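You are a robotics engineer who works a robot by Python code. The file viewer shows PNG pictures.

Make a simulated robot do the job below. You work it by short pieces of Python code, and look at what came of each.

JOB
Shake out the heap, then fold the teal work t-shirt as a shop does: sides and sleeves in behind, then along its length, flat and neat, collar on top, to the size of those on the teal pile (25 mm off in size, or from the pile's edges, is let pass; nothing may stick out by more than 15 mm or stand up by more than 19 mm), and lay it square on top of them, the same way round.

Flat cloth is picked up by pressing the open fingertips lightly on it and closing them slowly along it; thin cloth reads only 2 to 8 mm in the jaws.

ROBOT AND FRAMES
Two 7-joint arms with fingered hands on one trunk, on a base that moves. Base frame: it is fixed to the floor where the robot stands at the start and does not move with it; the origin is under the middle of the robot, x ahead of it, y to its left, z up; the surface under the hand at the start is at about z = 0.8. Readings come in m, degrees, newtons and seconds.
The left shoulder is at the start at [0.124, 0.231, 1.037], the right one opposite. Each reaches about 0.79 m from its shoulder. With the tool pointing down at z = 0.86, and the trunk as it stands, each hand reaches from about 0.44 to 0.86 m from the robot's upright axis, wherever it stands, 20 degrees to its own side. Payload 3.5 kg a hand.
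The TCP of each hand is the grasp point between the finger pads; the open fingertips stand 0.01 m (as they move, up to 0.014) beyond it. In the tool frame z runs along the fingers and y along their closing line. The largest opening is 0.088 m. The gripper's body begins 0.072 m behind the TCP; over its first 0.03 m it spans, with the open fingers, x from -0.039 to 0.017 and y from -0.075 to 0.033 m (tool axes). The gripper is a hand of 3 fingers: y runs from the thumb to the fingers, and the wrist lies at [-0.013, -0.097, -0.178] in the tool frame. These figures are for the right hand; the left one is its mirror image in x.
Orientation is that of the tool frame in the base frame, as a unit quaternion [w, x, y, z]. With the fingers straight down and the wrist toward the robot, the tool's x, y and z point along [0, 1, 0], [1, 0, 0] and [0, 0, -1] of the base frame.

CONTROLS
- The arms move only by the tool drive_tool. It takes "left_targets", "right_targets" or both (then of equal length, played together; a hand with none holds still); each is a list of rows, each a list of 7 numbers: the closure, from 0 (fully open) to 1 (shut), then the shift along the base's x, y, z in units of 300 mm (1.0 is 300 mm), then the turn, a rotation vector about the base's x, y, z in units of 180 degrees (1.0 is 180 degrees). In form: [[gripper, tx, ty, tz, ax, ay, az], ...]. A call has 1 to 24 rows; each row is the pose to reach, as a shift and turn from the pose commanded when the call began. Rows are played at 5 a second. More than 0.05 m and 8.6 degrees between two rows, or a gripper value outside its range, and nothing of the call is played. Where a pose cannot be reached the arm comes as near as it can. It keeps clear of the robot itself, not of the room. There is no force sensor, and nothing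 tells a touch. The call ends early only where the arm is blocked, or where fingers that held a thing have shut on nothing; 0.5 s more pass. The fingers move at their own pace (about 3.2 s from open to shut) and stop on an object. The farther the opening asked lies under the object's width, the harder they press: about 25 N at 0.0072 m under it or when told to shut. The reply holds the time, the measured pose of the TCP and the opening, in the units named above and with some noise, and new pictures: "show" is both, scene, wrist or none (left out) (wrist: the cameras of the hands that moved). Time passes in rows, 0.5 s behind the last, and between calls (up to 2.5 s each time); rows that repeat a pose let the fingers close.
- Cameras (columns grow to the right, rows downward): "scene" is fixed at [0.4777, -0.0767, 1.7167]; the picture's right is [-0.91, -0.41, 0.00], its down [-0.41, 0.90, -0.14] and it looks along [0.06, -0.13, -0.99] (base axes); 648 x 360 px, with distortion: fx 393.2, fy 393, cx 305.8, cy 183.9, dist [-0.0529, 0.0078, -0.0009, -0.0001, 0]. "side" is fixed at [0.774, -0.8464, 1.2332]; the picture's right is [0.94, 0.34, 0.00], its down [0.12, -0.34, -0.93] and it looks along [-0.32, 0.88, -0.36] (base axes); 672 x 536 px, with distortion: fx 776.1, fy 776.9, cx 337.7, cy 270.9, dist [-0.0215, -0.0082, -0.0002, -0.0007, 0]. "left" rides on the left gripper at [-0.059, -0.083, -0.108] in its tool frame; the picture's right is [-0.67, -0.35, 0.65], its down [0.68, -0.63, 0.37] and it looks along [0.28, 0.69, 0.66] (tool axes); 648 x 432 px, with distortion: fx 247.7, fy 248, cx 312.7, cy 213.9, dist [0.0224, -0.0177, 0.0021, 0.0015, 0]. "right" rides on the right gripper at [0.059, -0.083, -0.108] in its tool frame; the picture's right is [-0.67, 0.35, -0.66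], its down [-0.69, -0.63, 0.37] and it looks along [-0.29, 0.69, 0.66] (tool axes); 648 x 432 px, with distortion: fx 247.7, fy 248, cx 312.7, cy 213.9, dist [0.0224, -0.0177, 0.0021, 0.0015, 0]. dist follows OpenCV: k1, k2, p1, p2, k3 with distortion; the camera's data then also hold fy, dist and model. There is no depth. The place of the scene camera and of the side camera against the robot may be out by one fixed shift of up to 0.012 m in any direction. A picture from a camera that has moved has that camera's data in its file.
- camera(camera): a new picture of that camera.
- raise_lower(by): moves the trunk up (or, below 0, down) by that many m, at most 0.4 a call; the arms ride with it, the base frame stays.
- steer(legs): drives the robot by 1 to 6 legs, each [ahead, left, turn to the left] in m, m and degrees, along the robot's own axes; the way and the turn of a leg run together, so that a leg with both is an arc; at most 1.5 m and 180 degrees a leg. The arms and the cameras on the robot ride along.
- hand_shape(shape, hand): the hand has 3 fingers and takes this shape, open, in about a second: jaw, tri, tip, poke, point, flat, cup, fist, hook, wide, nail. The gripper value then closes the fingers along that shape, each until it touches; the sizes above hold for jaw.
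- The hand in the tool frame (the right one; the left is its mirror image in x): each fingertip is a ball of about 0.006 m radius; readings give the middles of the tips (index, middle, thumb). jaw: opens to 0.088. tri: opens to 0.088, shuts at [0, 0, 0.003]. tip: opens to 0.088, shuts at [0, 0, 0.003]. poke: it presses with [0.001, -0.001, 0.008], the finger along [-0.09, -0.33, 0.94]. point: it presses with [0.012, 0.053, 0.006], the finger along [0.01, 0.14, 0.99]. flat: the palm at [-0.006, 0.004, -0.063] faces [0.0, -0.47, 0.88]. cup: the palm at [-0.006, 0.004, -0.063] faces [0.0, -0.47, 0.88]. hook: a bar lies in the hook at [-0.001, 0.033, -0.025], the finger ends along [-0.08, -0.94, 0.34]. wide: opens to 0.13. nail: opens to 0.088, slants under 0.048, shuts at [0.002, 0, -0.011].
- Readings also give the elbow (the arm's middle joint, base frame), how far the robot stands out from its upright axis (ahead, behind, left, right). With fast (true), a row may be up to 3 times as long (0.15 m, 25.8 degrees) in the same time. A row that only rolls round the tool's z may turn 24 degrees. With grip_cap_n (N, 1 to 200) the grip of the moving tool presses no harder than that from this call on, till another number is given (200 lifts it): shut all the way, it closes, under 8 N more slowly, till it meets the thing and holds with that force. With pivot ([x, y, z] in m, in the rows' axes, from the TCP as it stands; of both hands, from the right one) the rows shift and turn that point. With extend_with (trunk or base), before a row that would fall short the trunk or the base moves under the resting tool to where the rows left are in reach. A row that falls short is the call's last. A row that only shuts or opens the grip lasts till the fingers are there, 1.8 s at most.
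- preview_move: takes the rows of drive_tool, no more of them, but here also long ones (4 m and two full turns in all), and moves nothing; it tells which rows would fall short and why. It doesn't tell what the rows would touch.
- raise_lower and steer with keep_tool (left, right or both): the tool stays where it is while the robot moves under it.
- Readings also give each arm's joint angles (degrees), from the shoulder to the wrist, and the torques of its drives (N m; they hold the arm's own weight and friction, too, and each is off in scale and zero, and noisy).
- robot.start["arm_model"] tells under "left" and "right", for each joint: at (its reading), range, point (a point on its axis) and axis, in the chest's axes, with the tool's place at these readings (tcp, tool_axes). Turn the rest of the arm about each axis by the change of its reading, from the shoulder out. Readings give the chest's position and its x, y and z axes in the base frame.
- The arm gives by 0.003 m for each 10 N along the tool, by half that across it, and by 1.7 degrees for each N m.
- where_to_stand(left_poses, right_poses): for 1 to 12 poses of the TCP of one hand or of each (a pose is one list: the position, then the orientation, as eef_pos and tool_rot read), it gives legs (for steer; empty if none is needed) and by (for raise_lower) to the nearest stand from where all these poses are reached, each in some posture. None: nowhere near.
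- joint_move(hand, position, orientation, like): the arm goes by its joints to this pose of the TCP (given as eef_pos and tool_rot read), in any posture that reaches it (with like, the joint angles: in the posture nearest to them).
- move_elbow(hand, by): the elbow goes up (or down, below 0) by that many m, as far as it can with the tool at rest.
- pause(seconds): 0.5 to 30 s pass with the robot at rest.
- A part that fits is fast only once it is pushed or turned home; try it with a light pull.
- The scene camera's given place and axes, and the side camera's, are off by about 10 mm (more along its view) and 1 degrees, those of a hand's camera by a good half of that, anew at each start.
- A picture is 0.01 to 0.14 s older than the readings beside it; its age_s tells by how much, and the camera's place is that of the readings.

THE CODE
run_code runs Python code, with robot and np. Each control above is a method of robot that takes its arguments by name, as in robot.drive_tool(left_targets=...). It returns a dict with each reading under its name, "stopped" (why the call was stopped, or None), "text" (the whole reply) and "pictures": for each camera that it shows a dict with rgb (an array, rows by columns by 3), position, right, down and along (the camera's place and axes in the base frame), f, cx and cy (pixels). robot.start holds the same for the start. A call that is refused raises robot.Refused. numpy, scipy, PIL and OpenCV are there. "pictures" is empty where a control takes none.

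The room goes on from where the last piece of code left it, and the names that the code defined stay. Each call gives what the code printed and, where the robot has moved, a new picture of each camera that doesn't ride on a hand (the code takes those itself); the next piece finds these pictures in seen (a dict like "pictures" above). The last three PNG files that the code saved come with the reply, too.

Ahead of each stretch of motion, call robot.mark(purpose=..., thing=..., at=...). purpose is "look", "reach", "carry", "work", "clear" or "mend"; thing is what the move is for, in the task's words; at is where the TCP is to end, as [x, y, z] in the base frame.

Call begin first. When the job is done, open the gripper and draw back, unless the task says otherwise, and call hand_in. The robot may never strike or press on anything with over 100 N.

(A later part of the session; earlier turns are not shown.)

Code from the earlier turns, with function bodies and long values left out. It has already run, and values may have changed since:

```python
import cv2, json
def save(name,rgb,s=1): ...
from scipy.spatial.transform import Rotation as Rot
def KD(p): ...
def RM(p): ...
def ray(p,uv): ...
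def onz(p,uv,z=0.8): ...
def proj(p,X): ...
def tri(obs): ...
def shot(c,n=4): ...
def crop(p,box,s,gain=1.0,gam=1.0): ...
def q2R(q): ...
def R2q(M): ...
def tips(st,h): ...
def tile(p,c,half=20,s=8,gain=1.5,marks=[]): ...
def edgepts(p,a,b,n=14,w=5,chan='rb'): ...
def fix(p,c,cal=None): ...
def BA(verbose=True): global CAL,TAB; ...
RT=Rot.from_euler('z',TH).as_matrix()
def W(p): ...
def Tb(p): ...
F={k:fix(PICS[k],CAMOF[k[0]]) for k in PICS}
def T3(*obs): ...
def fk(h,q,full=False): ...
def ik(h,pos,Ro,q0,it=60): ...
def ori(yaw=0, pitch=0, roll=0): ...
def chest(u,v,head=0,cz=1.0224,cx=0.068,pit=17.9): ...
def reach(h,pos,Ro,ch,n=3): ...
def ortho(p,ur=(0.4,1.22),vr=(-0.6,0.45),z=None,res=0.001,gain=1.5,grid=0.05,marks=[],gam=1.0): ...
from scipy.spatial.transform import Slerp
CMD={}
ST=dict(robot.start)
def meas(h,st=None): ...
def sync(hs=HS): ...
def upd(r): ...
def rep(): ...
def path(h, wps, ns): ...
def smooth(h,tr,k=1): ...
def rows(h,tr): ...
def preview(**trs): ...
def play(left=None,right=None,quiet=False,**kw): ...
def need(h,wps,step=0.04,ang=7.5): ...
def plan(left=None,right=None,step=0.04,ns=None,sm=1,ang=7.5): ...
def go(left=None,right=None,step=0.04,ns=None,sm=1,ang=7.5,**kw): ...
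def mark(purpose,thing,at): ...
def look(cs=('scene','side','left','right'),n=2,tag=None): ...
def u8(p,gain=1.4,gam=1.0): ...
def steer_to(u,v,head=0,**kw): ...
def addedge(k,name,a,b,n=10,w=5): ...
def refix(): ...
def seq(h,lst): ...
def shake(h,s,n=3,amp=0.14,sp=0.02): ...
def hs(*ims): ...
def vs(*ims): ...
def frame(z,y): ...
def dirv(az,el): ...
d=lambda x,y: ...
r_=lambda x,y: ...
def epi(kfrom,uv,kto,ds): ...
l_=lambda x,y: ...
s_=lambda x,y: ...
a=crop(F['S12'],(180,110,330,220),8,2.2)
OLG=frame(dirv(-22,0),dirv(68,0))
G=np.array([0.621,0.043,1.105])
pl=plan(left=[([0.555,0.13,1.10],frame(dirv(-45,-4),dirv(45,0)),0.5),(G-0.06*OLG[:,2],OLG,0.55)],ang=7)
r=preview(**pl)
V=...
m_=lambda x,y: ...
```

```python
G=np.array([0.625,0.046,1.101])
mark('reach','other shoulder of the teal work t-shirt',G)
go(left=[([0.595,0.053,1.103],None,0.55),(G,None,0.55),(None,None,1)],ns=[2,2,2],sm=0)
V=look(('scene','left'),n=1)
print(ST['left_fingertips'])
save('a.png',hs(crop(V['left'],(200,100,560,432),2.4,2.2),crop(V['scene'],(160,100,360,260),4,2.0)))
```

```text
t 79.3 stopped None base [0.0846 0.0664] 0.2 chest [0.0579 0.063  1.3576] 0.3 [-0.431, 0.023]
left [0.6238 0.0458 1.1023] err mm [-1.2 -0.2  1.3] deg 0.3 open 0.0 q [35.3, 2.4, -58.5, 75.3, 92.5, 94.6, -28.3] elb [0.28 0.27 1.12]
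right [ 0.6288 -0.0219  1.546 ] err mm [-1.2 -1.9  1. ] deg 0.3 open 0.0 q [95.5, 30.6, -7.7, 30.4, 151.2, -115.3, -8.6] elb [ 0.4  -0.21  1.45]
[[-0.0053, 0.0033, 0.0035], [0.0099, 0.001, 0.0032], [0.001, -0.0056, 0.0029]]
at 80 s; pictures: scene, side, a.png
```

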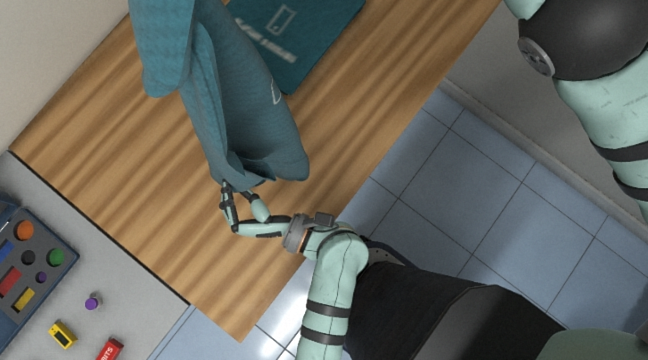

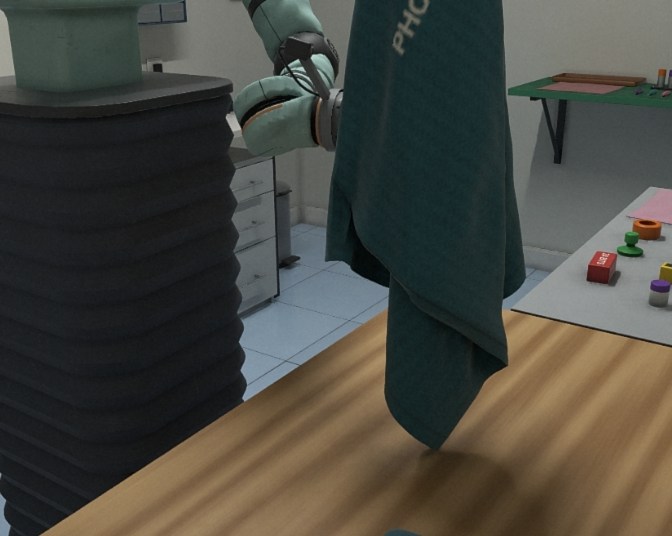

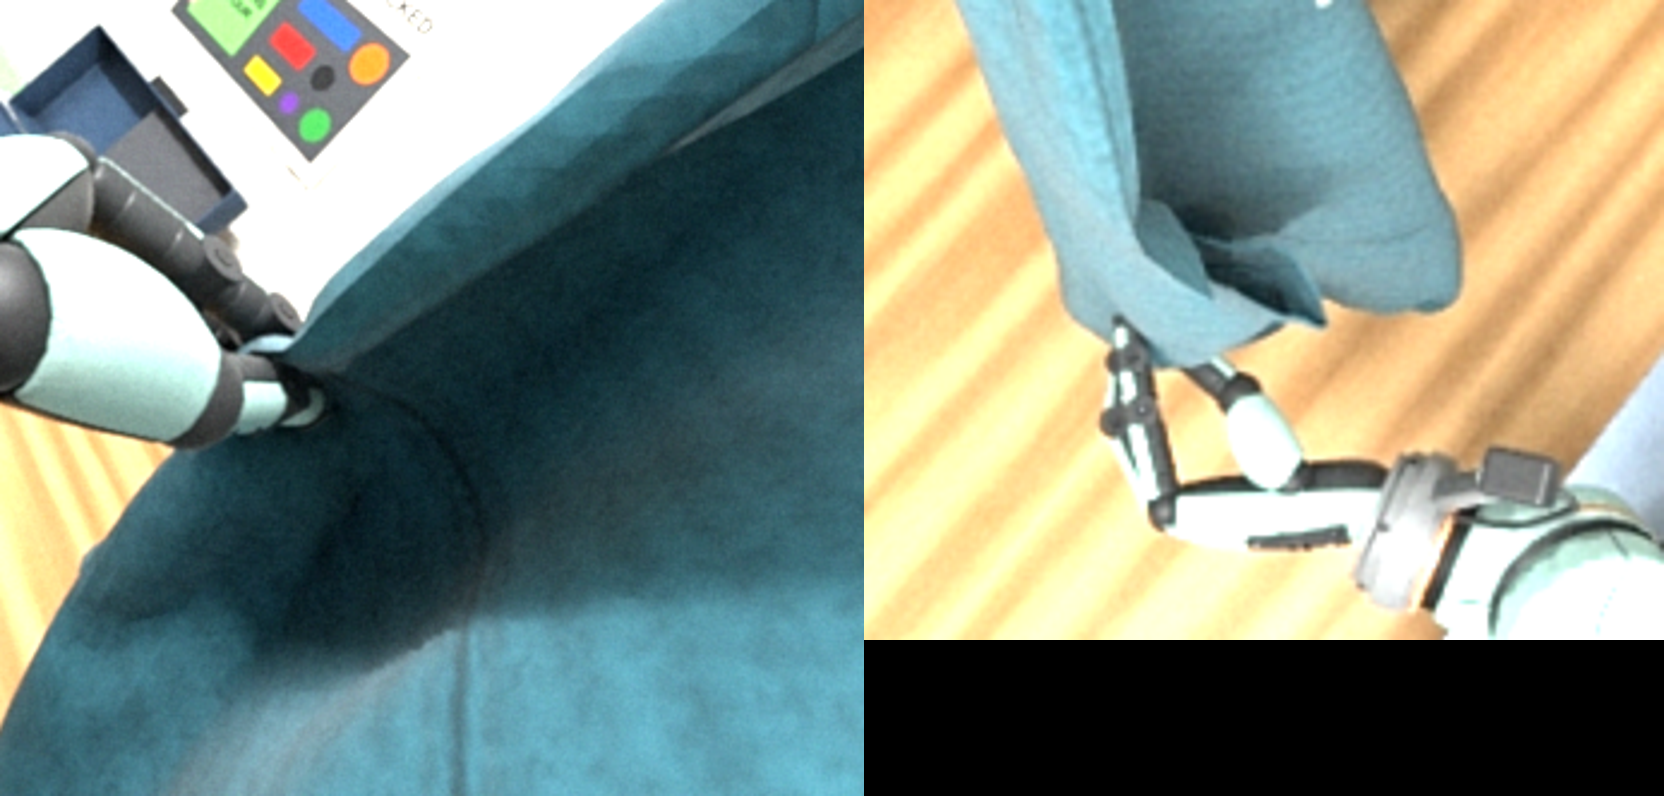

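```python
mark('work','spread the t-shirt by its shoulders',[0.68,0.262,1.5])
OL1=ori(-8,35,-10);OR1=ori(0,35,10)
def sl(A,B,t): return Slerp([0,1],Rot.from_matrix([A,B]))(t).as_matrix()
pl=plan(left=[([0.64,0.2,1.24],sl(CMD['left'][1],OL1,0.5),1),([0.68,0.262,1.5],OL1,1)],right=[([0.65,-0.09,1.53],sl(CMD['right'][1],OR1,0.5),1),([0.68,-0.168,1.5],OR1,1)],step=0.035,ang=6.5)
print(len(pl['left']),[round(np.linalg.norm(a[0]-b[0]),2) for a,b in zip(pl['left'],pl['right'])])
r=preview(**pl)
if 'every row' in r['text']:
    play(**pl)
    V=look(tag='14',n=1)
    save('a.png',np.hstack([u8(V['left']),u8(V['right'])]),1.2)
```

```text
16 [np.float64(0.44), np.float64(0.42), np.float64(0.41), np.float64(0.41), np.float64(0.4), np.float64(0.4), np.float64(0.41), np.float64(0.41), np.float64(0.4), np.float64(0.39), np.float64(0.39), np.float64(0.39), np.float64(0.39), np.float64(0.4), np.float64(0.41), np.float64(0.43)]
left hand would fall short: row 13, 14, 15, 16 (row 13: joint 3, 5 at its end (1 is at the shoulder); short by 0.035 m and 6.0 degrees; another posture of the arm reaches the last pose; with extend_with the robot looks for a place from which the rows are in reach)
left fingertips at the last pose, as now bent (base frame): [[0.723, 0.086, 1.501], [0.728, 0.1, 1.499], [0.719, 0.094, 1.496]]
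right fingertips at the last pose, as now bent (base frame): [[0.626, -0.321, 1.502], [0.619, -0.336, 1.499], [0.614, -0.322, 1.495]]
at 80 s; pictures: scene, side
```

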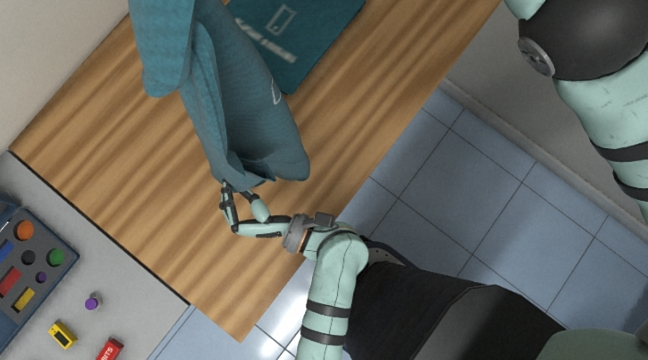

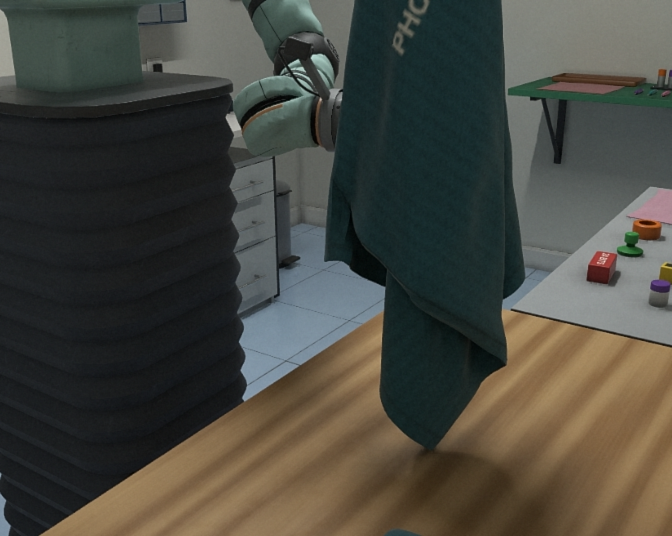

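```python
A1=frame(dirv(-80,-14),dirv(10,0))
pl=plan(left=[([0.62,0.17,1.19],A1,1),([0.68,0.262,1.5],OL1,1)],right=[([0.645,-0.07,1.53],sl(CMD['right'][1],OR1,0.45),1),([0.68,-0.168,1.5],OR1,1)],step=0.035,ang=7.5)
print(len(pl['left']),[round(float(np.linalg.norm(a[0]-b[0])),2) for a,b in zip(pl['left'],pl['right'])])
r=preview(**pl)
if 'every row' in r['text']:
    play(**pl)
    V=look(tag='14',n=1)
    save('a.png',np.hstack([u8(V['left']),u8(V['right'])]),1.2)
```

```text
18 [0.44, 0.43, 0.43, 0.42, 0.42, 0.42, 0.42, 0.41, 0.4, 0.39, 0.38, 0.38, 0.38, 0.38, 0.39, 0.4, 0.41, 0.43]
left hand would fall short: row 16, 17, 18 (row 16: joint 3, 5 at its end (1 is at the shoulder); short by 0.011 m and 3.0 degrees; another posture of the arm reaches the last pose; with extend_with the robot looks for a place from which the rows are in reach)
left fingertips at the last pose, as now bent (base frame): [[0.723, 0.086, 1.501], [0.728, 0.1, 1.499], [0.719, 0.094, 1.496]]
right fingertips at the last pose, as now bent (base frame): [[0.626, -0.321, 1.502], [0.619, -0.336, 1.499], [0.614, -0.322, 1.495]]
at 81 s; pictures: scene, side
```

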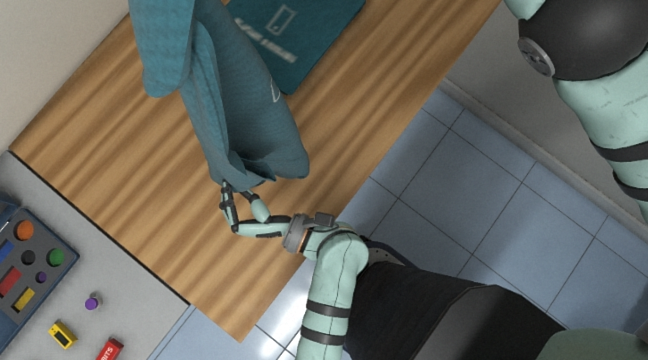

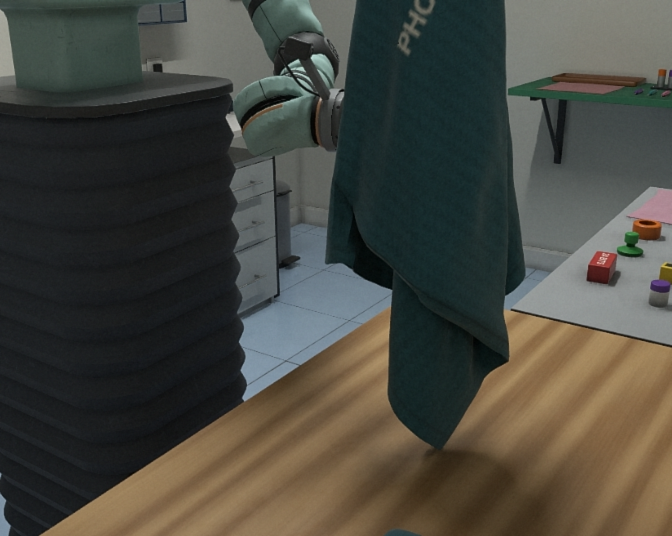

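```python
def chnow(): return Tb(ST['chest position']),RT.T@np.array(ST['chest axes']).T
def fkT(h,q,ch=None):
    c,Rc=ch or chnow();p,Rm=fk(h,q);return c+Rc@p,Rc@Rm
def ikT(h,pos,Rm,q0,ch=None):
    c,Rc=ch or chnow();return ik(h,Rc.T@(np.array(pos)-c),Rc.T@Rm,q0)
def jpath(h,qs,ns,pos,Rm,g):
    q=np.array(ST[h+'_joint angles']);p0,R0_=fkT(h,q);pe,Re=fkT(h,qs[-1]);out=[];N=sum(ns);i=0
    for q1,n in zip(qs,ns):
        for t in np.arange(1,n+1)/n:
            i+=1;s=i/N;p,Rr=fkT(h,q+(np.array(q1)-q)*t)
            dR=sl(CMD[h][1]@R0_.T,Rm@Re.T,s)
            out.append((p+(1-s)*(CMD[h][0]-p0)+s*(np.array(pos)-pe),dR@Rr,g))
        q=np.array(q1)
    return out
def steps(h,tr):
    a=[CMD[h]]+tr
    return max(np.linalg.norm(a[i+1][0]-a[i][0]) for i in range(len(tr))),max(np.degrees(Rot.from_matrix(a[i+1][1]@a[i][1].T).magnitude()) for i in range(len(tr)))
qe,e,_=ikT('left',[0.68,0.262,1.5],OL1,[80,60,-40,85,85,-55,50]);print(qe,e)
for N in(20,):
    tl=jpath('left',[qe],[N],[0.68,0.262,1.5],OL1,1)
    print(steps('left',tl));print(np.array([a[0] for a in tl]).round(2).tolist())
    tr=path('right',[([0.68,-0.168,1.5],OR1,1)],[N])
    print([round(float(np.linalg.norm(a[0]-b[0])),2) for a,b in zip(tl,tr)])
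    r=preview(left=tl,right=tr)
```

```text
[ 85.026   64.9968 -43.9794  91.9467  81.2786 -67.3225  61.9376] 0.00036431167721200216
(np.float64(0.044686038509289296), np.float64(8.779899801184076))
[[0.64, 0.04, 1.14], [0.66, 0.04, 1.17], [0.67, 0.04, 1.2], [0.67, 0.03, 1.23], [0.68, 0.03, 1.26], [0.68, 0.02, 1.28], [0.68, 0.02, 1.3], [0.68, 0.02, 1.32], [0.68, 0.02, 1.33], [0.68, 0.03, 1.35], [0.68, 0.04, 1.36], [0.68, 0.05, 1.37], [0.68, 0.06, 1.38], [0.68, 0.08, 1.39], [0.69, 0.1, 1.4], [0.69, 0.13, 1.42], [0.69, 0.16, 1.43], [0.69, 0.19, 1.45], [0.69, 0.23, 1.48], [0.68, 0.26, 1.5]]
[0.41, 0.38, 0.35, 0.32, 0.29, 0.27, 0.25, 0.23, 0.22, 0.22, 0.21, 0.22, 0.23, 0.24, 0.26, 0.28, 0.31, 0.35, 0.39, 0.43]
every row is in reach
left fingertips at the last pose, as now bent (base frame): [[0.723, 0.086, 1.501], [0.728, 0.1, 1.499], [0.719, 0.094, 1.496]]
right fingertips at the last pose, as now bent (base frame): [[0.626, -0.321, 1.502], [0.619, -0.336, 1.499], [0.614, -0.322, 1.495]]
at 81 s; pictures: scene, side
```

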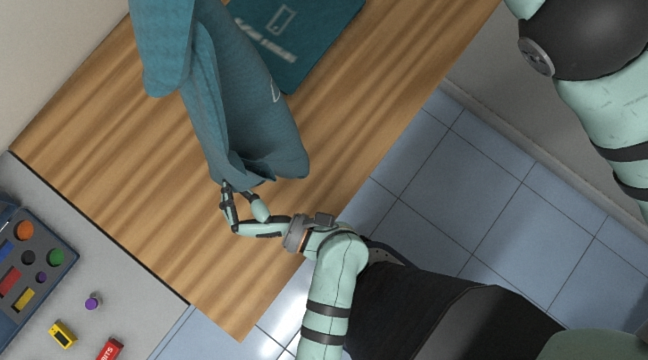

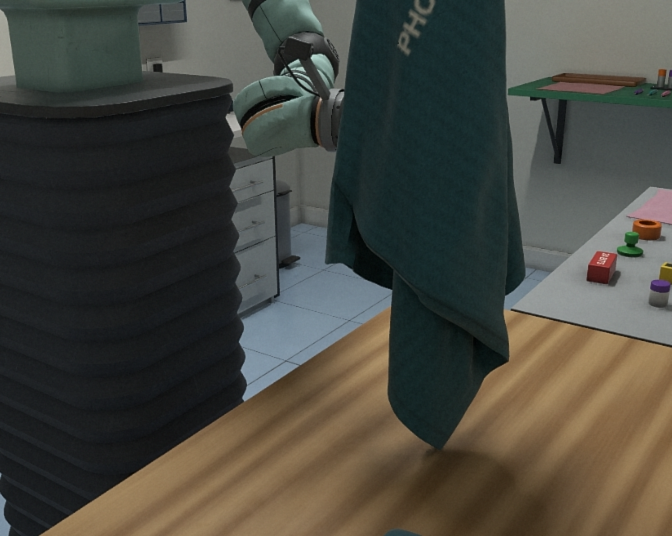

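```python
N=22
tl=jpath('left',[qe],[N],[0.68,0.262,1.5],OL1,1)
ln=path('left',[([0.68,0.262,1.5],OL1,1)],[N])
tl=[(0.3*a[0]+0.7*b[0],a[1],1) for a,b in zip(tl,ln)]
tr=path('right',[([0.66,-0.14,1.53],sl(CMD['right'][1],OR1,0.6),1),([0.68,-0.168,1.5],OR1,1)],[13,9])
print(steps('left',tl),[round(float(np.linalg.norm(a[0]-b[0])),2) for a,b in zip(tl,tr)])
r=preview(left=tl,right=tr)
if 'every row' in r['text']:
    play(left=tl,right=tr)
    V=look(tag='14',n=1)
    save('a.png',np.hstack([u8(V['left']),u8(V['right'])]),1.2)
```

```text
(np.float64(0.025752909292790414), np.float64(7.992599119614653)) [0.43, 0.41, 0.39, 0.37, 0.36, 0.35, 0.34, 0.33, 0.33, 0.32, 0.32, 0.33, 0.33, 0.33, 0.34, 0.34, 0.35, 0.36, 0.38, 0.39, 0.41, 0.43]
left hand would fall short: row 22 (row 22: joint 3 at its end (1 is at the shoulder); short by 0.025 m and 7.0 degrees; another posture of the arm reaches the last pose; with extend_with the robot looks for a place from which the rows are in reach)
left fingertips at the last pose, as now bent (base frame): [[0.723, 0.086, 1.501], [0.728, 0.1, 1.499], [0.719, 0.094, 1.496]]
right fingertips at the last pose, as now bent (base frame): [[0.626, -0.321, 1.502], [0.619, -0.336, 1.499], [0.614, -0.322, 1.495]]
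at 81 s; pictures: scene, side
```

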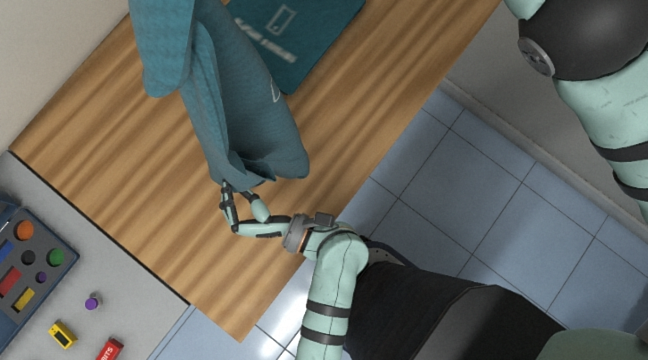

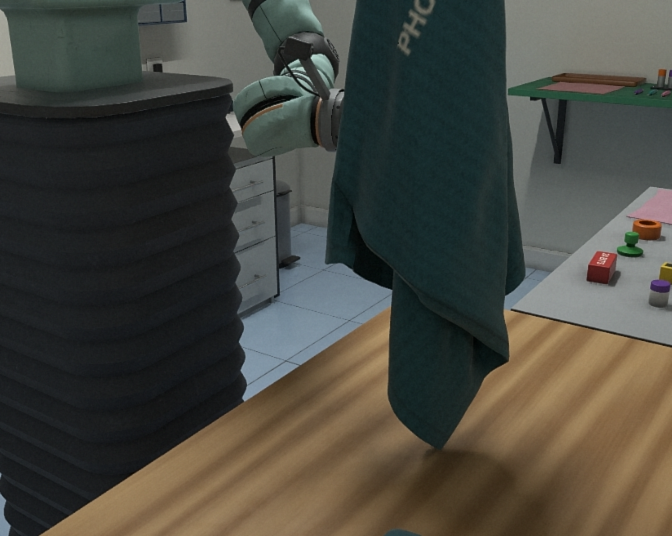

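```python
tl=jpath('left',[qe],[N],[0.68,0.262,1.5],OL1,1)
tr=smooth('right',path('right',[([0.66,-0.19,1.53],sl(CMD['right'][1],OR1,0.55),1),([0.68,-0.168,1.5],OR1,1)],[11,11]),2)
print(steps('left',tl),[round(float(np.linalg.norm(a[0]-b[0])),2) for a,b in zip(tl,tr)])
r=preview(left=tl,right=tr)
if 'every row' in r['text']:
    play(left=tl,right=tr)
    V=look(tag='14',n=1)
    save('a.png',np.hstack([u8(V['left']),u8(V['right'])]),1.2)
```

```text
(np.float64(0.04076530304893499), np.float64(7.992599119614653)) [0.42, 0.39, 0.36, 0.34, 0.32, 0.3, 0.29, 0.28, 0.28, 0.28, 0.28, 0.28, 0.28, 0.28, 0.29, 0.3, 0.31, 0.33, 0.35, 0.37, 0.4, 0.43]
every row is in reach
left fingertips at the last pose, as now bent (base frame): [[0.723, 0.086, 1.501], [0.728, 0.1, 1.499], [0.719, 0.094, 1.496]]
right fingertips at the last pose, as now bent (base frame): [[0.626, -0.321, 1.502], [0.619, -0.336, 1.499], [0.614, -0.322, 1.495]]
t 86.7 stopped None base [0.0846 0.0664] 0.2 chest [0.0576 0.064  1.3579] 0.3 [-0.431, 0.023]
left [0.6783 0.2627 1.5017] err mm [-1.7  0.7  1.7] deg 0.3 open 0.0 q [150.4, 61.3, -145.3, 92.9, 88.2, -9.9, 71.3] elb [0.24 0.43 1.63]
right [ 0.6787 -0.1677  1.5009] err mm [-1.3  0.3  0.9] deg 0.2 open 0.0 q [72.9, 53.6, -18.3, 94.4, 73.2, -91.7, 65.4] elb [ 0.36 -0.35  1.38]
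at 87 s; pictures: scene, side, a.png
```

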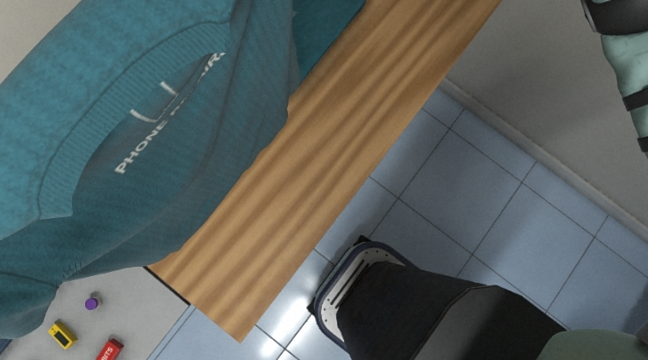

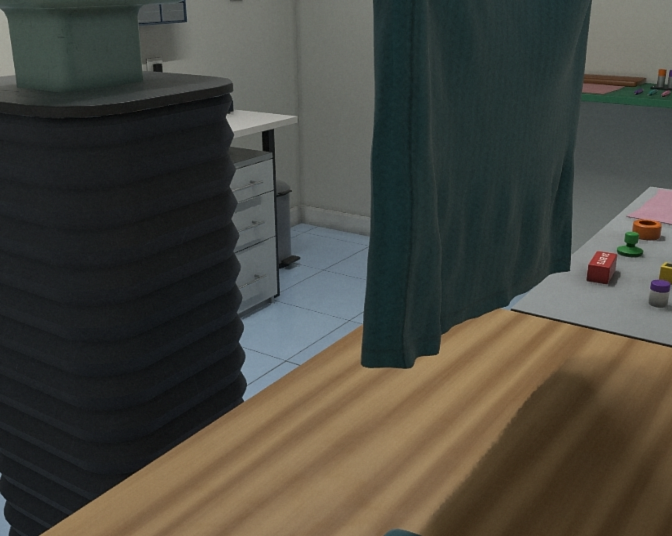

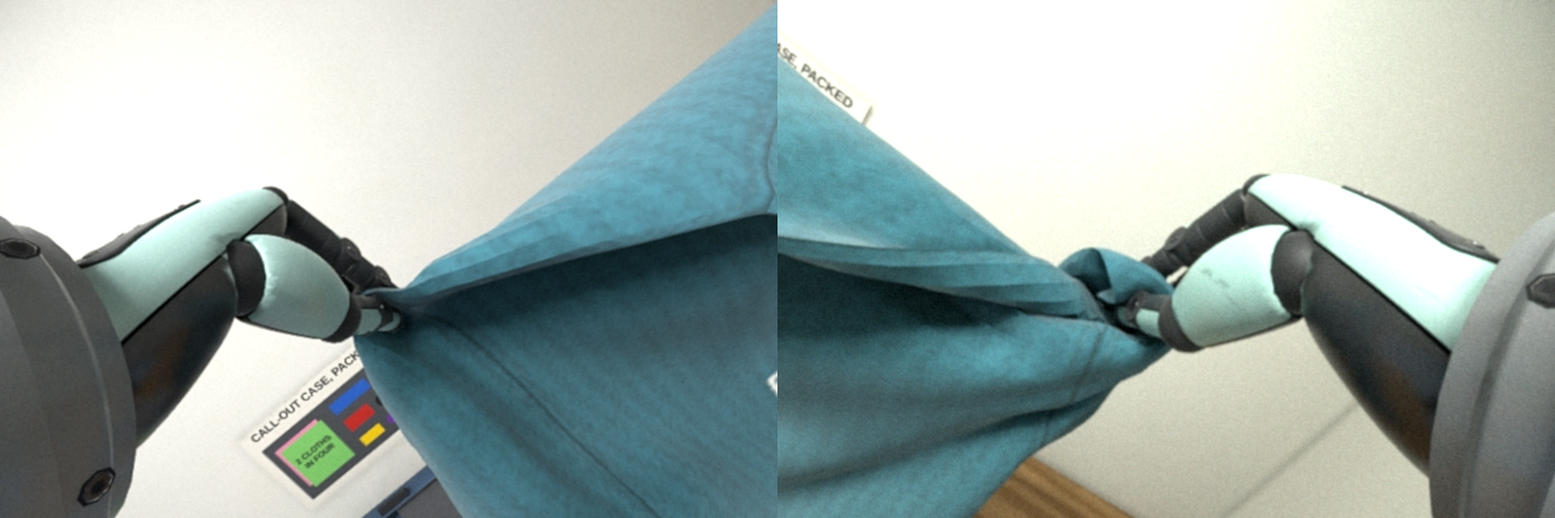

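```python
mark('work','spread the t-shirt by its shoulders',[0.68,0.262,1.5])
r=robot.move_elbow(hand='left',by=-0.22);upd(r);rep()
V=look(('scene','side'),tag='15',n=1)
def onu(p,uv,u):
    d=Tb(ray(p,uv));o=Tb(p['position']);return o+d*((u-o[0])/d[:,0])[:,None]
def onv(p,uv,v):
    d=Tb(ray(p,uv));o=Tb(p['position']);return o+d*((v-o[1])/d[:,1])[:,None]
print(onv(V['side'],[(363,365),(410,366)],-0.17),onv(V['side'],[(570,268)],0.28),onu(V['side'],[(385,365),(570,268)],0.68))
save('a.png',hs(crop(V['side'],(330,0,640,420),2.2,3.0),crop(V['scene'],(0,0,330,360),2.5,1.8)))
```

```text
t 89.9 stopped None base [0.0846 0.0664] 0.3 chest [0.0584 0.064  1.3575] 0.3 [-0.431, 0.023]
left [0.6788 0.2622 1.5   ] err mm [-1.2  0.2  0. ] deg 0.3 open 0.0 q [79.0, 59.6, -31.8, 92.9, 79.5, -76.7, 61.3] elb [0.34 0.49 1.41]
right [ 0.6786 -0.1677  1.5003] err mm [-1.4  0.3  0.3] deg 0.2 open 0.0 q [72.8, 53.8, -18.3, 94.7, 73.3, -91.9, 65.6] elb [ 0.36 -0.35  1.38]
[[ 0.6611 -0.17    0.9431]
 [ 0.7036 -0.17    0.9542]] [[0.6853 0.28   0.8886]] [[ 0.68   -0.1676  0.9474]
 [ 0.68    0.2978  0.8819]]
at 90 s; pictures: scene, side, a.png
```

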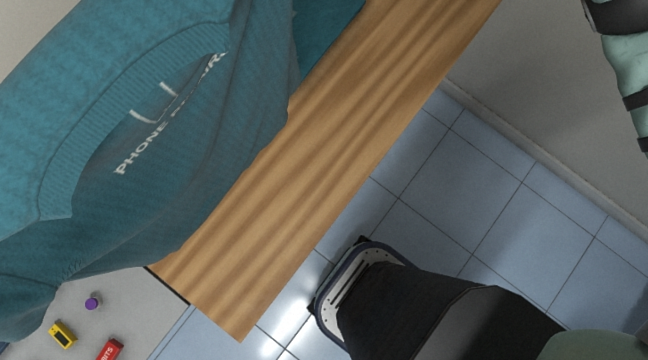

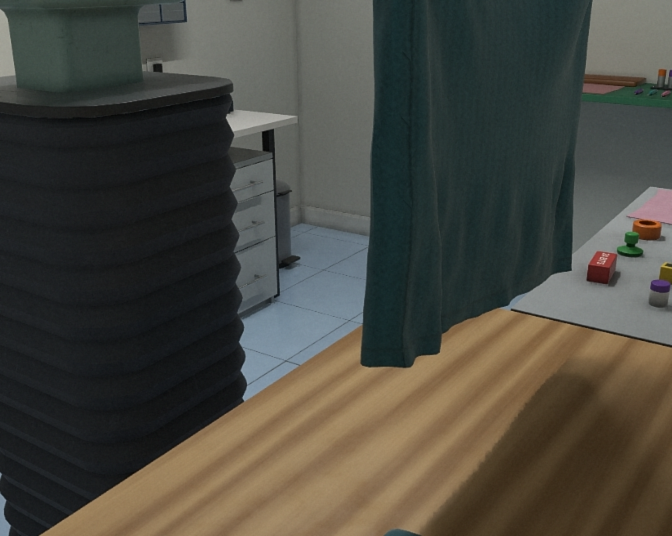

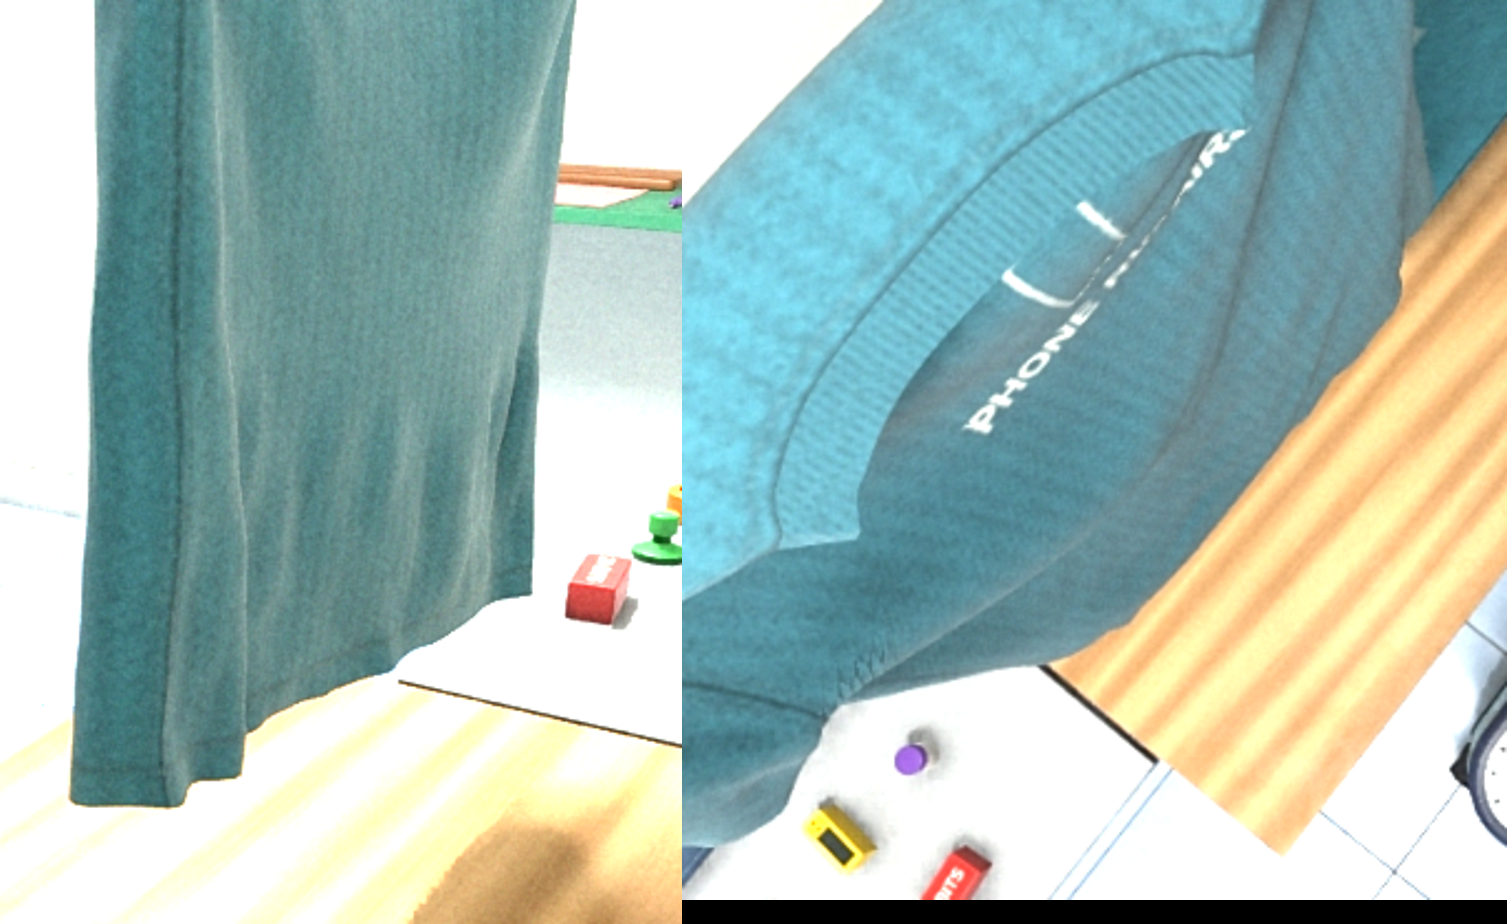

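```python
def chain(rowsuz,p0,Lc=0.6,cd=2.0,lin=0.3,mu=0.6,N=24,T=None):
    tt=np.arange(len(rowsuz)+1)*0.2;U=np.array([p0]+list(rowsuz));T=T or tt[-1]+0.6;dt=0.002
    x=np.c_[np.full(N+1,p0[0]),p0[1]-np.arange(N+1)*Lc/N];v=np.zeros_like(x);h=np.array(p0,float);h1=h.copy();out=[]
    for i in range(int(T/dt)):
        t=i*dt;aim=np.array([np.interp(t-0.13,tt,U[:,k]) for k in(0,1)]);h1+=(aim-h1)*dt/0.06;h+=(h1-h)*dt/0.06
        tg=np.gradient(x,axis=0);tg/=np.linalg.norm(tg,axis=1,keepdims=True);n=np.c_[-tg[:,1],tg[:,0]];vn=(v*n).sum(1)
        v+=dt*([0,-9.81]-cd*(vn*abs(vn))[:,None]*n-lin*v);y=x+v*dt;y[0]=h
        for it in range(14):
            for o in(0,1):
                d=y[o+1::2]-y[o:-1:2];l=np.linalg.norm(d,axis=1,keepdims=True);c=0.5*(l-Lc/N)*d/l
                y[o:-1:2]+=c;y[o+1::2]-=c;y[0]=h
        pen=np.maximum(0.8-y[:,1],0)*(y[:,0]>0.4475);y[:,1]+=pen;dx=y[:,0]-x[:,0];y[:,0]-=np.sign(dx)*np.minimum(abs(dx),mu*pen)
        y[:,0]=np.minimum(y[:,0],1.187);v=(y-x)/dt;x=y
        if i%50==0:out.append(x.copy())
    return out
def drawc(outs):
    a=np.full((420,480,3),255,np.uint8)
    f=lambda p:np.c_[(p[:,0]-0.35)*550,(1.53-p[:,1])*550].astype(np.int32)
    for i,x in enumerate(outs): cv2.polylines(a,[f(x)],False,(int(255*i/len(outs)),0,int(255-255*i/len(outs))),1)
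    for u in(0.9,1.0,1.1,1.187):cv2.line(a,tuple(f(np.array([[u,0.8]]))[0].tolist()),tuple(f(np.array([[u,0.77]]))[0].tolist()),(0,0,0),1)
    return a
cands={'A':((0.72,1.47),[(0.80,1.47),(0.90,1.47),(0.96,1.46),(0.96,1.39),(0.94,1.31),(0.91,1.25),(0.88,1.21),(0.85,1.18)]),
 'B':((0.72,1.47),[(0.83,1.47),(0.95,1.47),(0.96,1.44),(0.94,1.34),(0.90,1.27),(0.87,1.23),(0.84,1.2),(0.81,1.17)]),
 'C':((0.58,1.47),[(0.71,1.47),(0.85,1.47),(0.86,1.42),(0.82,1.29),(0.77,1.18),(0.73,1.12),(0.69,1.08),(0.66,1.05)])}
rowsim=[]
for cd in(0.3,2.5):
    ims=[]
    for k,(p0,rw) in cands.items():
        o=chain(rw,p0,cd=cd);ims.append(drawc(o));print(cd,k,o[-1][-1],max(x[-1,0] for x in o).round(3))
    rowsim.append(np.hstack(ims))
save('a.png',np.vstack(rowsim))
```

```text
0.3 A [1.0739 0.8   ] 1.146
0.3 B [1.0844 0.8   ] 1.179
0.3 C [1.0232 0.8   ] 1.038
2.5 A [1.0409 0.8   ] 1.042
2.5 B [1.0189 0.8   ] 1.029
2.5 C [0.8754 0.8   ] 0.877
at 90 s; pictures: a.png
```

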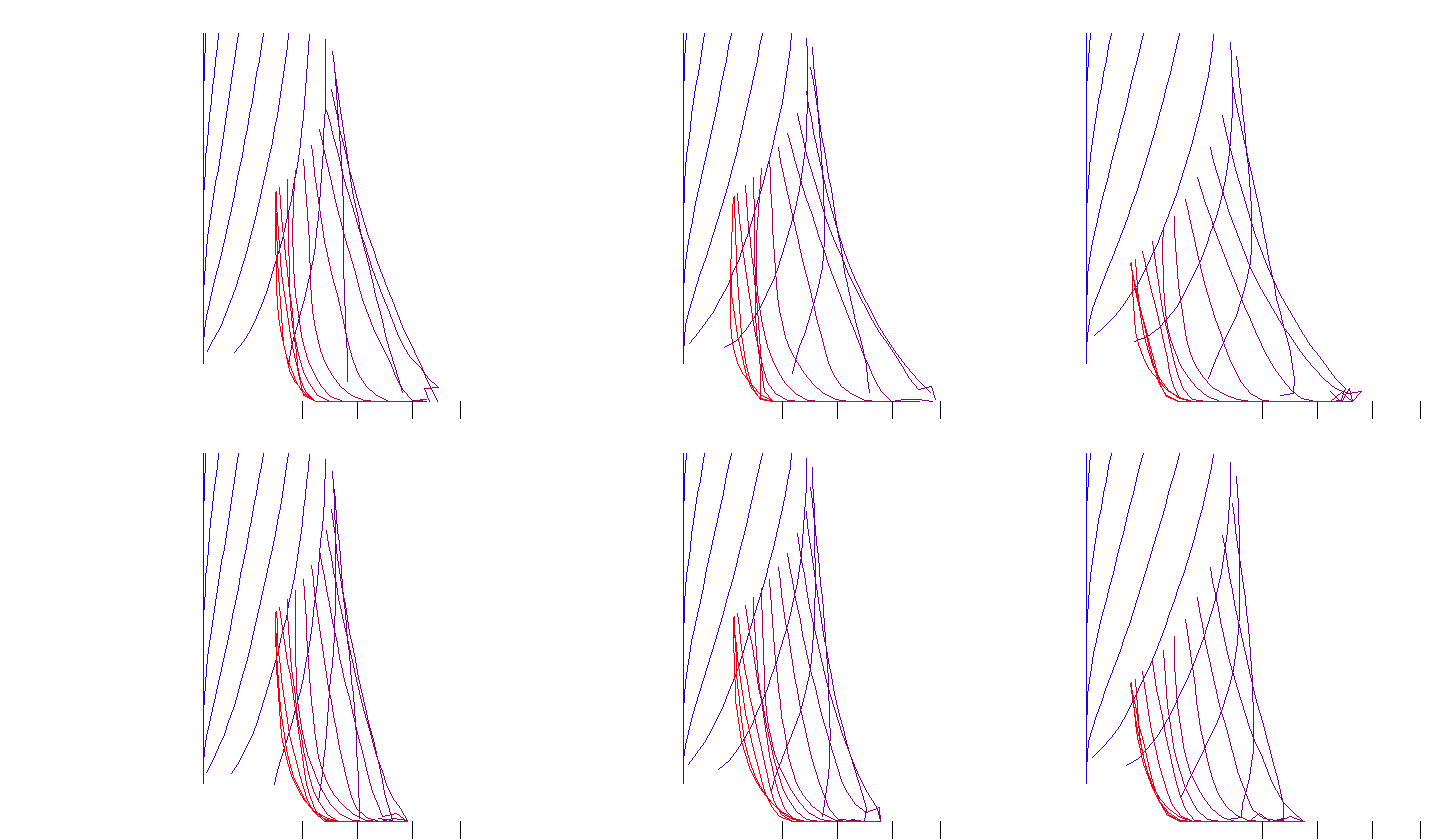

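```python
X,e=tri([(F['S0'],(890/2.4,578/2.4)),(F['R0'],(28/2,699/2))]);print('base corner at start',X,e)
for z in(0.05,0.15,0.25,0.35):print(z,Tb(onz(F['S15'],[(309,308),(362,236),(330,270)],z))[:,:2].round(3).tolist())
print('platform',[Tb(onz(F['S2'],[(410,262),(365,330)],z))[:,:2].round(3).tolist() for z in(0.76,)])
print('platform side',onv(F['D2'],[(277,315)],0.066+0.12),onv(F['D2'],[(160,385)],0.066-0.14),onv(F['D15'],[(233,85),(245,385)],0.066+0.12))
cands={'A':((0.72,1.47),[(0.80,1.47),(0.89,1.47),(0.95,1.47),(0.95,1.45),(0.94,1.38),(0.90,1.30),(0.86,1.25),(0.82,1.21)]),
 'B':((0.68,1.47),[(0.77,1.47),(0.87,1.47),(0.95,1.47),(0.95,1.46),(0.94,1.39),(0.90,1.30),(0.86,1.25),(0.82,1.21)]),
 'C':((0.68,1.47),[(0.80,1.47),(0.92,1.47),(0.95,1.47),(0.95,1.44),(0.92,1.35),(0.88,1.28),(0.85,1.24),(0.82,1.21)])}
rowsim=[]
for cd in(0.3,2.5):
    ims=[]
    for k,(p0,rw) in cands.items():
        o=chain(rw,p0,cd=cd);ims.append(drawc(o));print(cd,k,o[-1][-1],max(x[-1,0] for x in o).round(3))
    rowsim.append(np.hstack(ims))
save('a.png',np.vstack(rowsim))
for ub in(0.17,0.19,0.21):
    ch=(chnow()[0]+[ub-0.0846,0,0],chnow()[1])
    print(ub,[[round(float(ikT(h,[u,v,z],ori(y,p,0),ST[h+'_joint angles'],ch)[1]),3) for u in(0.92,0.95,0.98)] for h,v,z,y in(('left',0.272,1.47,0),('right',-0.165,1.425,0)) for p in(45,60)])
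```

```text
base corner at start [ 0.2142 -0.184   0.0278] [[-0.3, -0.4], [-1.0, 0.4]]
0.05 [[0.29, 0.252], [0.294, -0.118], [0.316, 0.076]]
0.15 [[0.301, 0.239], [0.305, -0.109], [0.325, 0.074]]
0.25 [[0.313, 0.226], [0.316, -0.099], [0.335, 0.072]]
0.35 [[0.324, 0.214], [0.327, -0.089], [0.344, 0.07]]
platform [[[0.242, -0.07], [0.234, 0.122]]]
platform side [[0.2851 0.186  0.7639]] [[ 0.3102 -0.074   0.7746]] [[0.2243 0.186  1.0962]
 [0.213  0.186  0.6243]]
0.3 A [1.0302 0.8   ] 1.152
0.3 B [1.0138 0.8   ] 1.183
0.3 C [0.9803 0.8   ] 1.168
2.5 A [1.0713 0.8   ] 1.087
2.5 B [1.076 0.8  ] 1.112
2.5 C [1.0639 0.8   ] 1.113
0.17 [[0.0, 0.0, 0.022], [0.0, 0.0, 0.0], [0.0, 0.0, 0.004], [0.0, 0.0, 0.0]]
0.19 [[0.0, 0.0, 0.0], [0.0, 0.0, 0.0], [0.0, 0.0, 0.0], [0.0, 0.0, 0.0]]
0.21 [[0.0, 0.0, 0.0], [0.0, 0.0, 0.0], [0.0, 0.0, 0.0], [0.0, 0.0, 0.0]]
at 90 s; pictures: a.png
```

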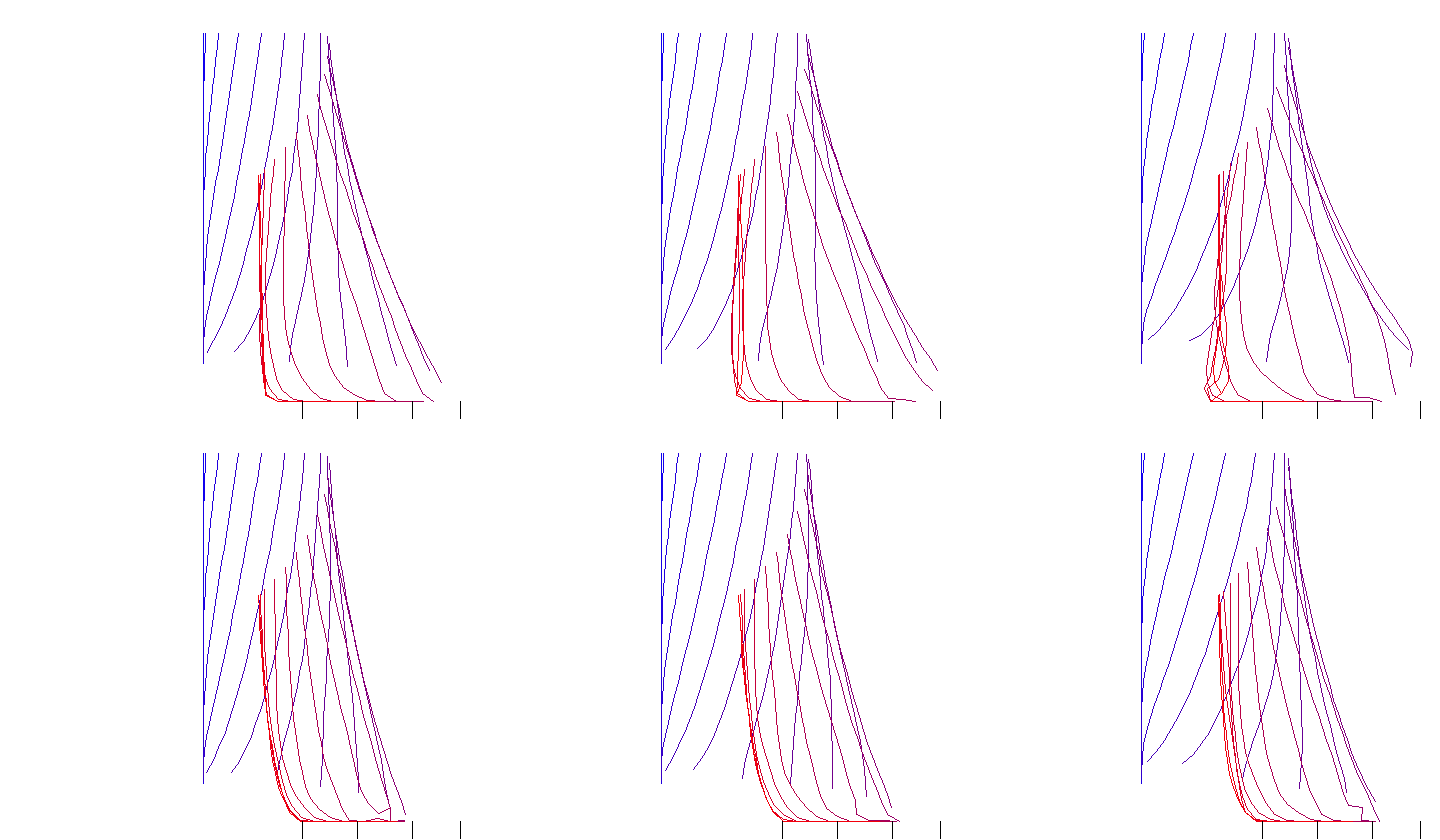

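```python
mark('reach','shoulder seam of the teal work t-shirt, at the first fold line',[0.62,0.22,1.40])
OLS=frame(dirv(-85,-15),dirv(5,0))
ORH=ori(15,45,10)
pl=plan(left=[([0.67,0.20,1.28],ori(-25,30,-20),1),([0.66,0.11,1.15],ori(-35,25,-25),1),([0.655,0.115,1.15],None,0.6),([0.61,0.24,1.24],sl(ori(-35,25,-25),OLS,0.5),0.5),([0.62,0.23,1.40],OLS,0.5)],
        right=[([0.67,-0.07,1.53],sl(CMD['right'][1],ORH,0.5),1),([0.66,-0.02,1.545],ORH,1),(None,None,1),(None,None,1),(None,None,1)],ns=[6,4,4,5,5],sm=1)
r=preview(**pl)
if 'every row' in r['text']:
    play(**pl)
    upd(robot.pause(seconds=1.5))
    V=look(tag='16',n=1)
    save('a.png',np.hstack([u8(V['left']),u8(V['right'])]),1.2)
```

```text
every row is in reach
left fingertips at the last pose, as now bent (base frame): [[0.658, 0.07, 1.406], [0.657, 0.074, 1.391], [0.65, 0.074, 1.4]]
right fingertips at the last pose, as now bent (base frame): [[0.64, -0.17, 1.548], [0.637, -0.187, 1.543], [0.631, -0.174, 1.541]]
t 96.6 stopped None base [0.0846 0.0664] 0.2 chest [0.0577 0.0647 1.3575] 0.3 [-0.431, 0.023]
left [0.618  0.2302 1.4019] err mm [-2.   0.2  1.9] deg 0.3 open 0.0427 q [54.0, 69.7, -32.0, 102.9, 108.9, -37.5, 79.2] elb [0.28 0.55 1.34]
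right [ 0.6578 -0.02    1.5464] err mm [-2.2  0.   1.4] deg 0.1 open 0.0 q [80.7, 41.5, -22.5, 96.2, 66.0, -83.3, 63.8] elb [ 0.4  -0.28  1.39]
at 98 s; pictures: scene, side, a.png
```

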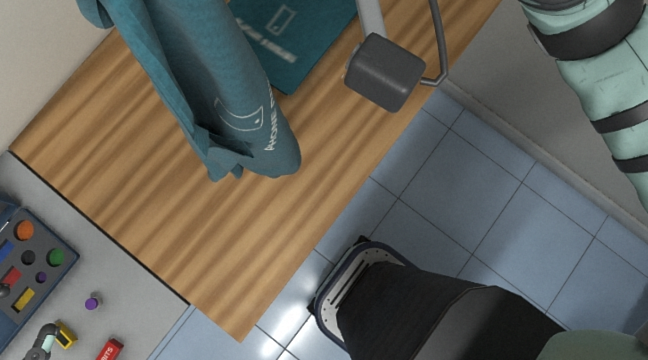

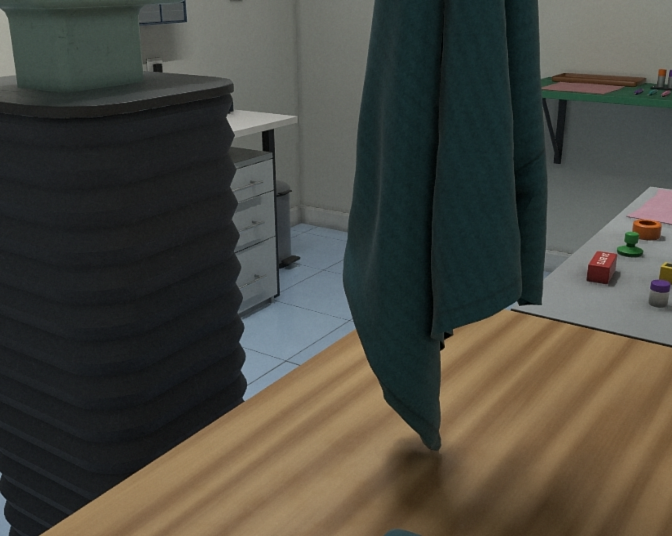

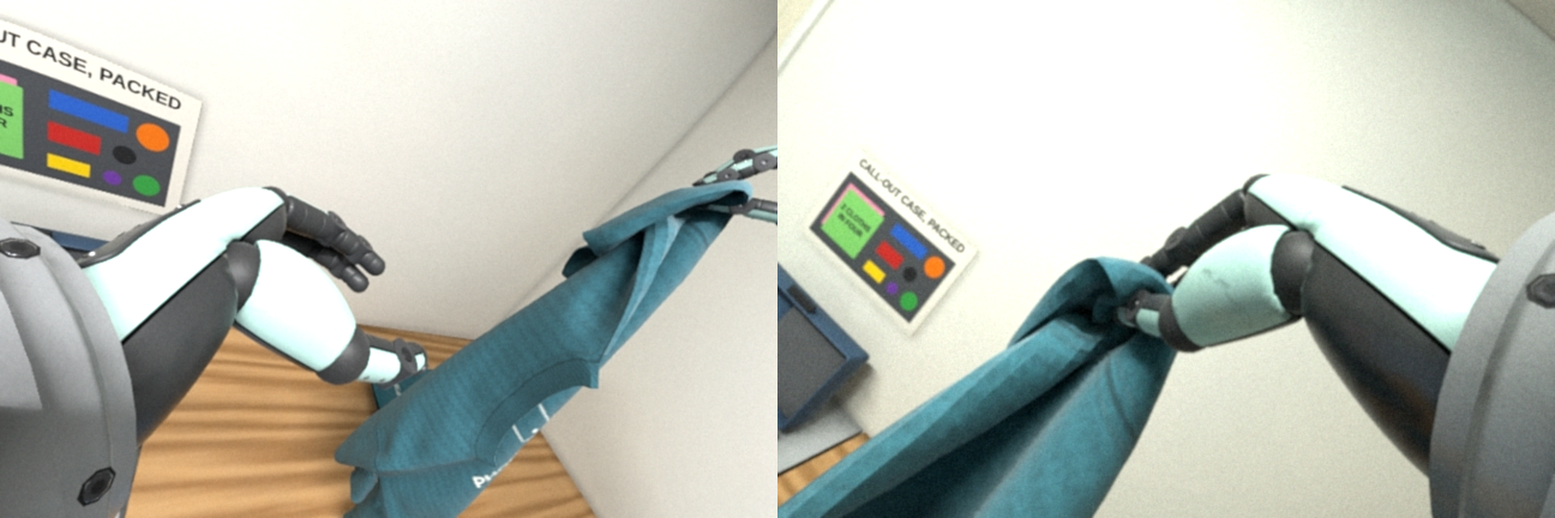

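```python
upd(robot.pause(seconds=1.0))
V=look(tag='17',n=1)
save('a.png',crop(V['left'],(380,120,648,432),4.5,1.9))
save('b.png',crop(V['scene'],(60,0,320,200),5,2.0))
save('c.png',crop(V['right'],(0,180,380,432),3.5,1.9))
```

```text
at 99 s; pictures: scene, side, a.png, b.png, c.png
```

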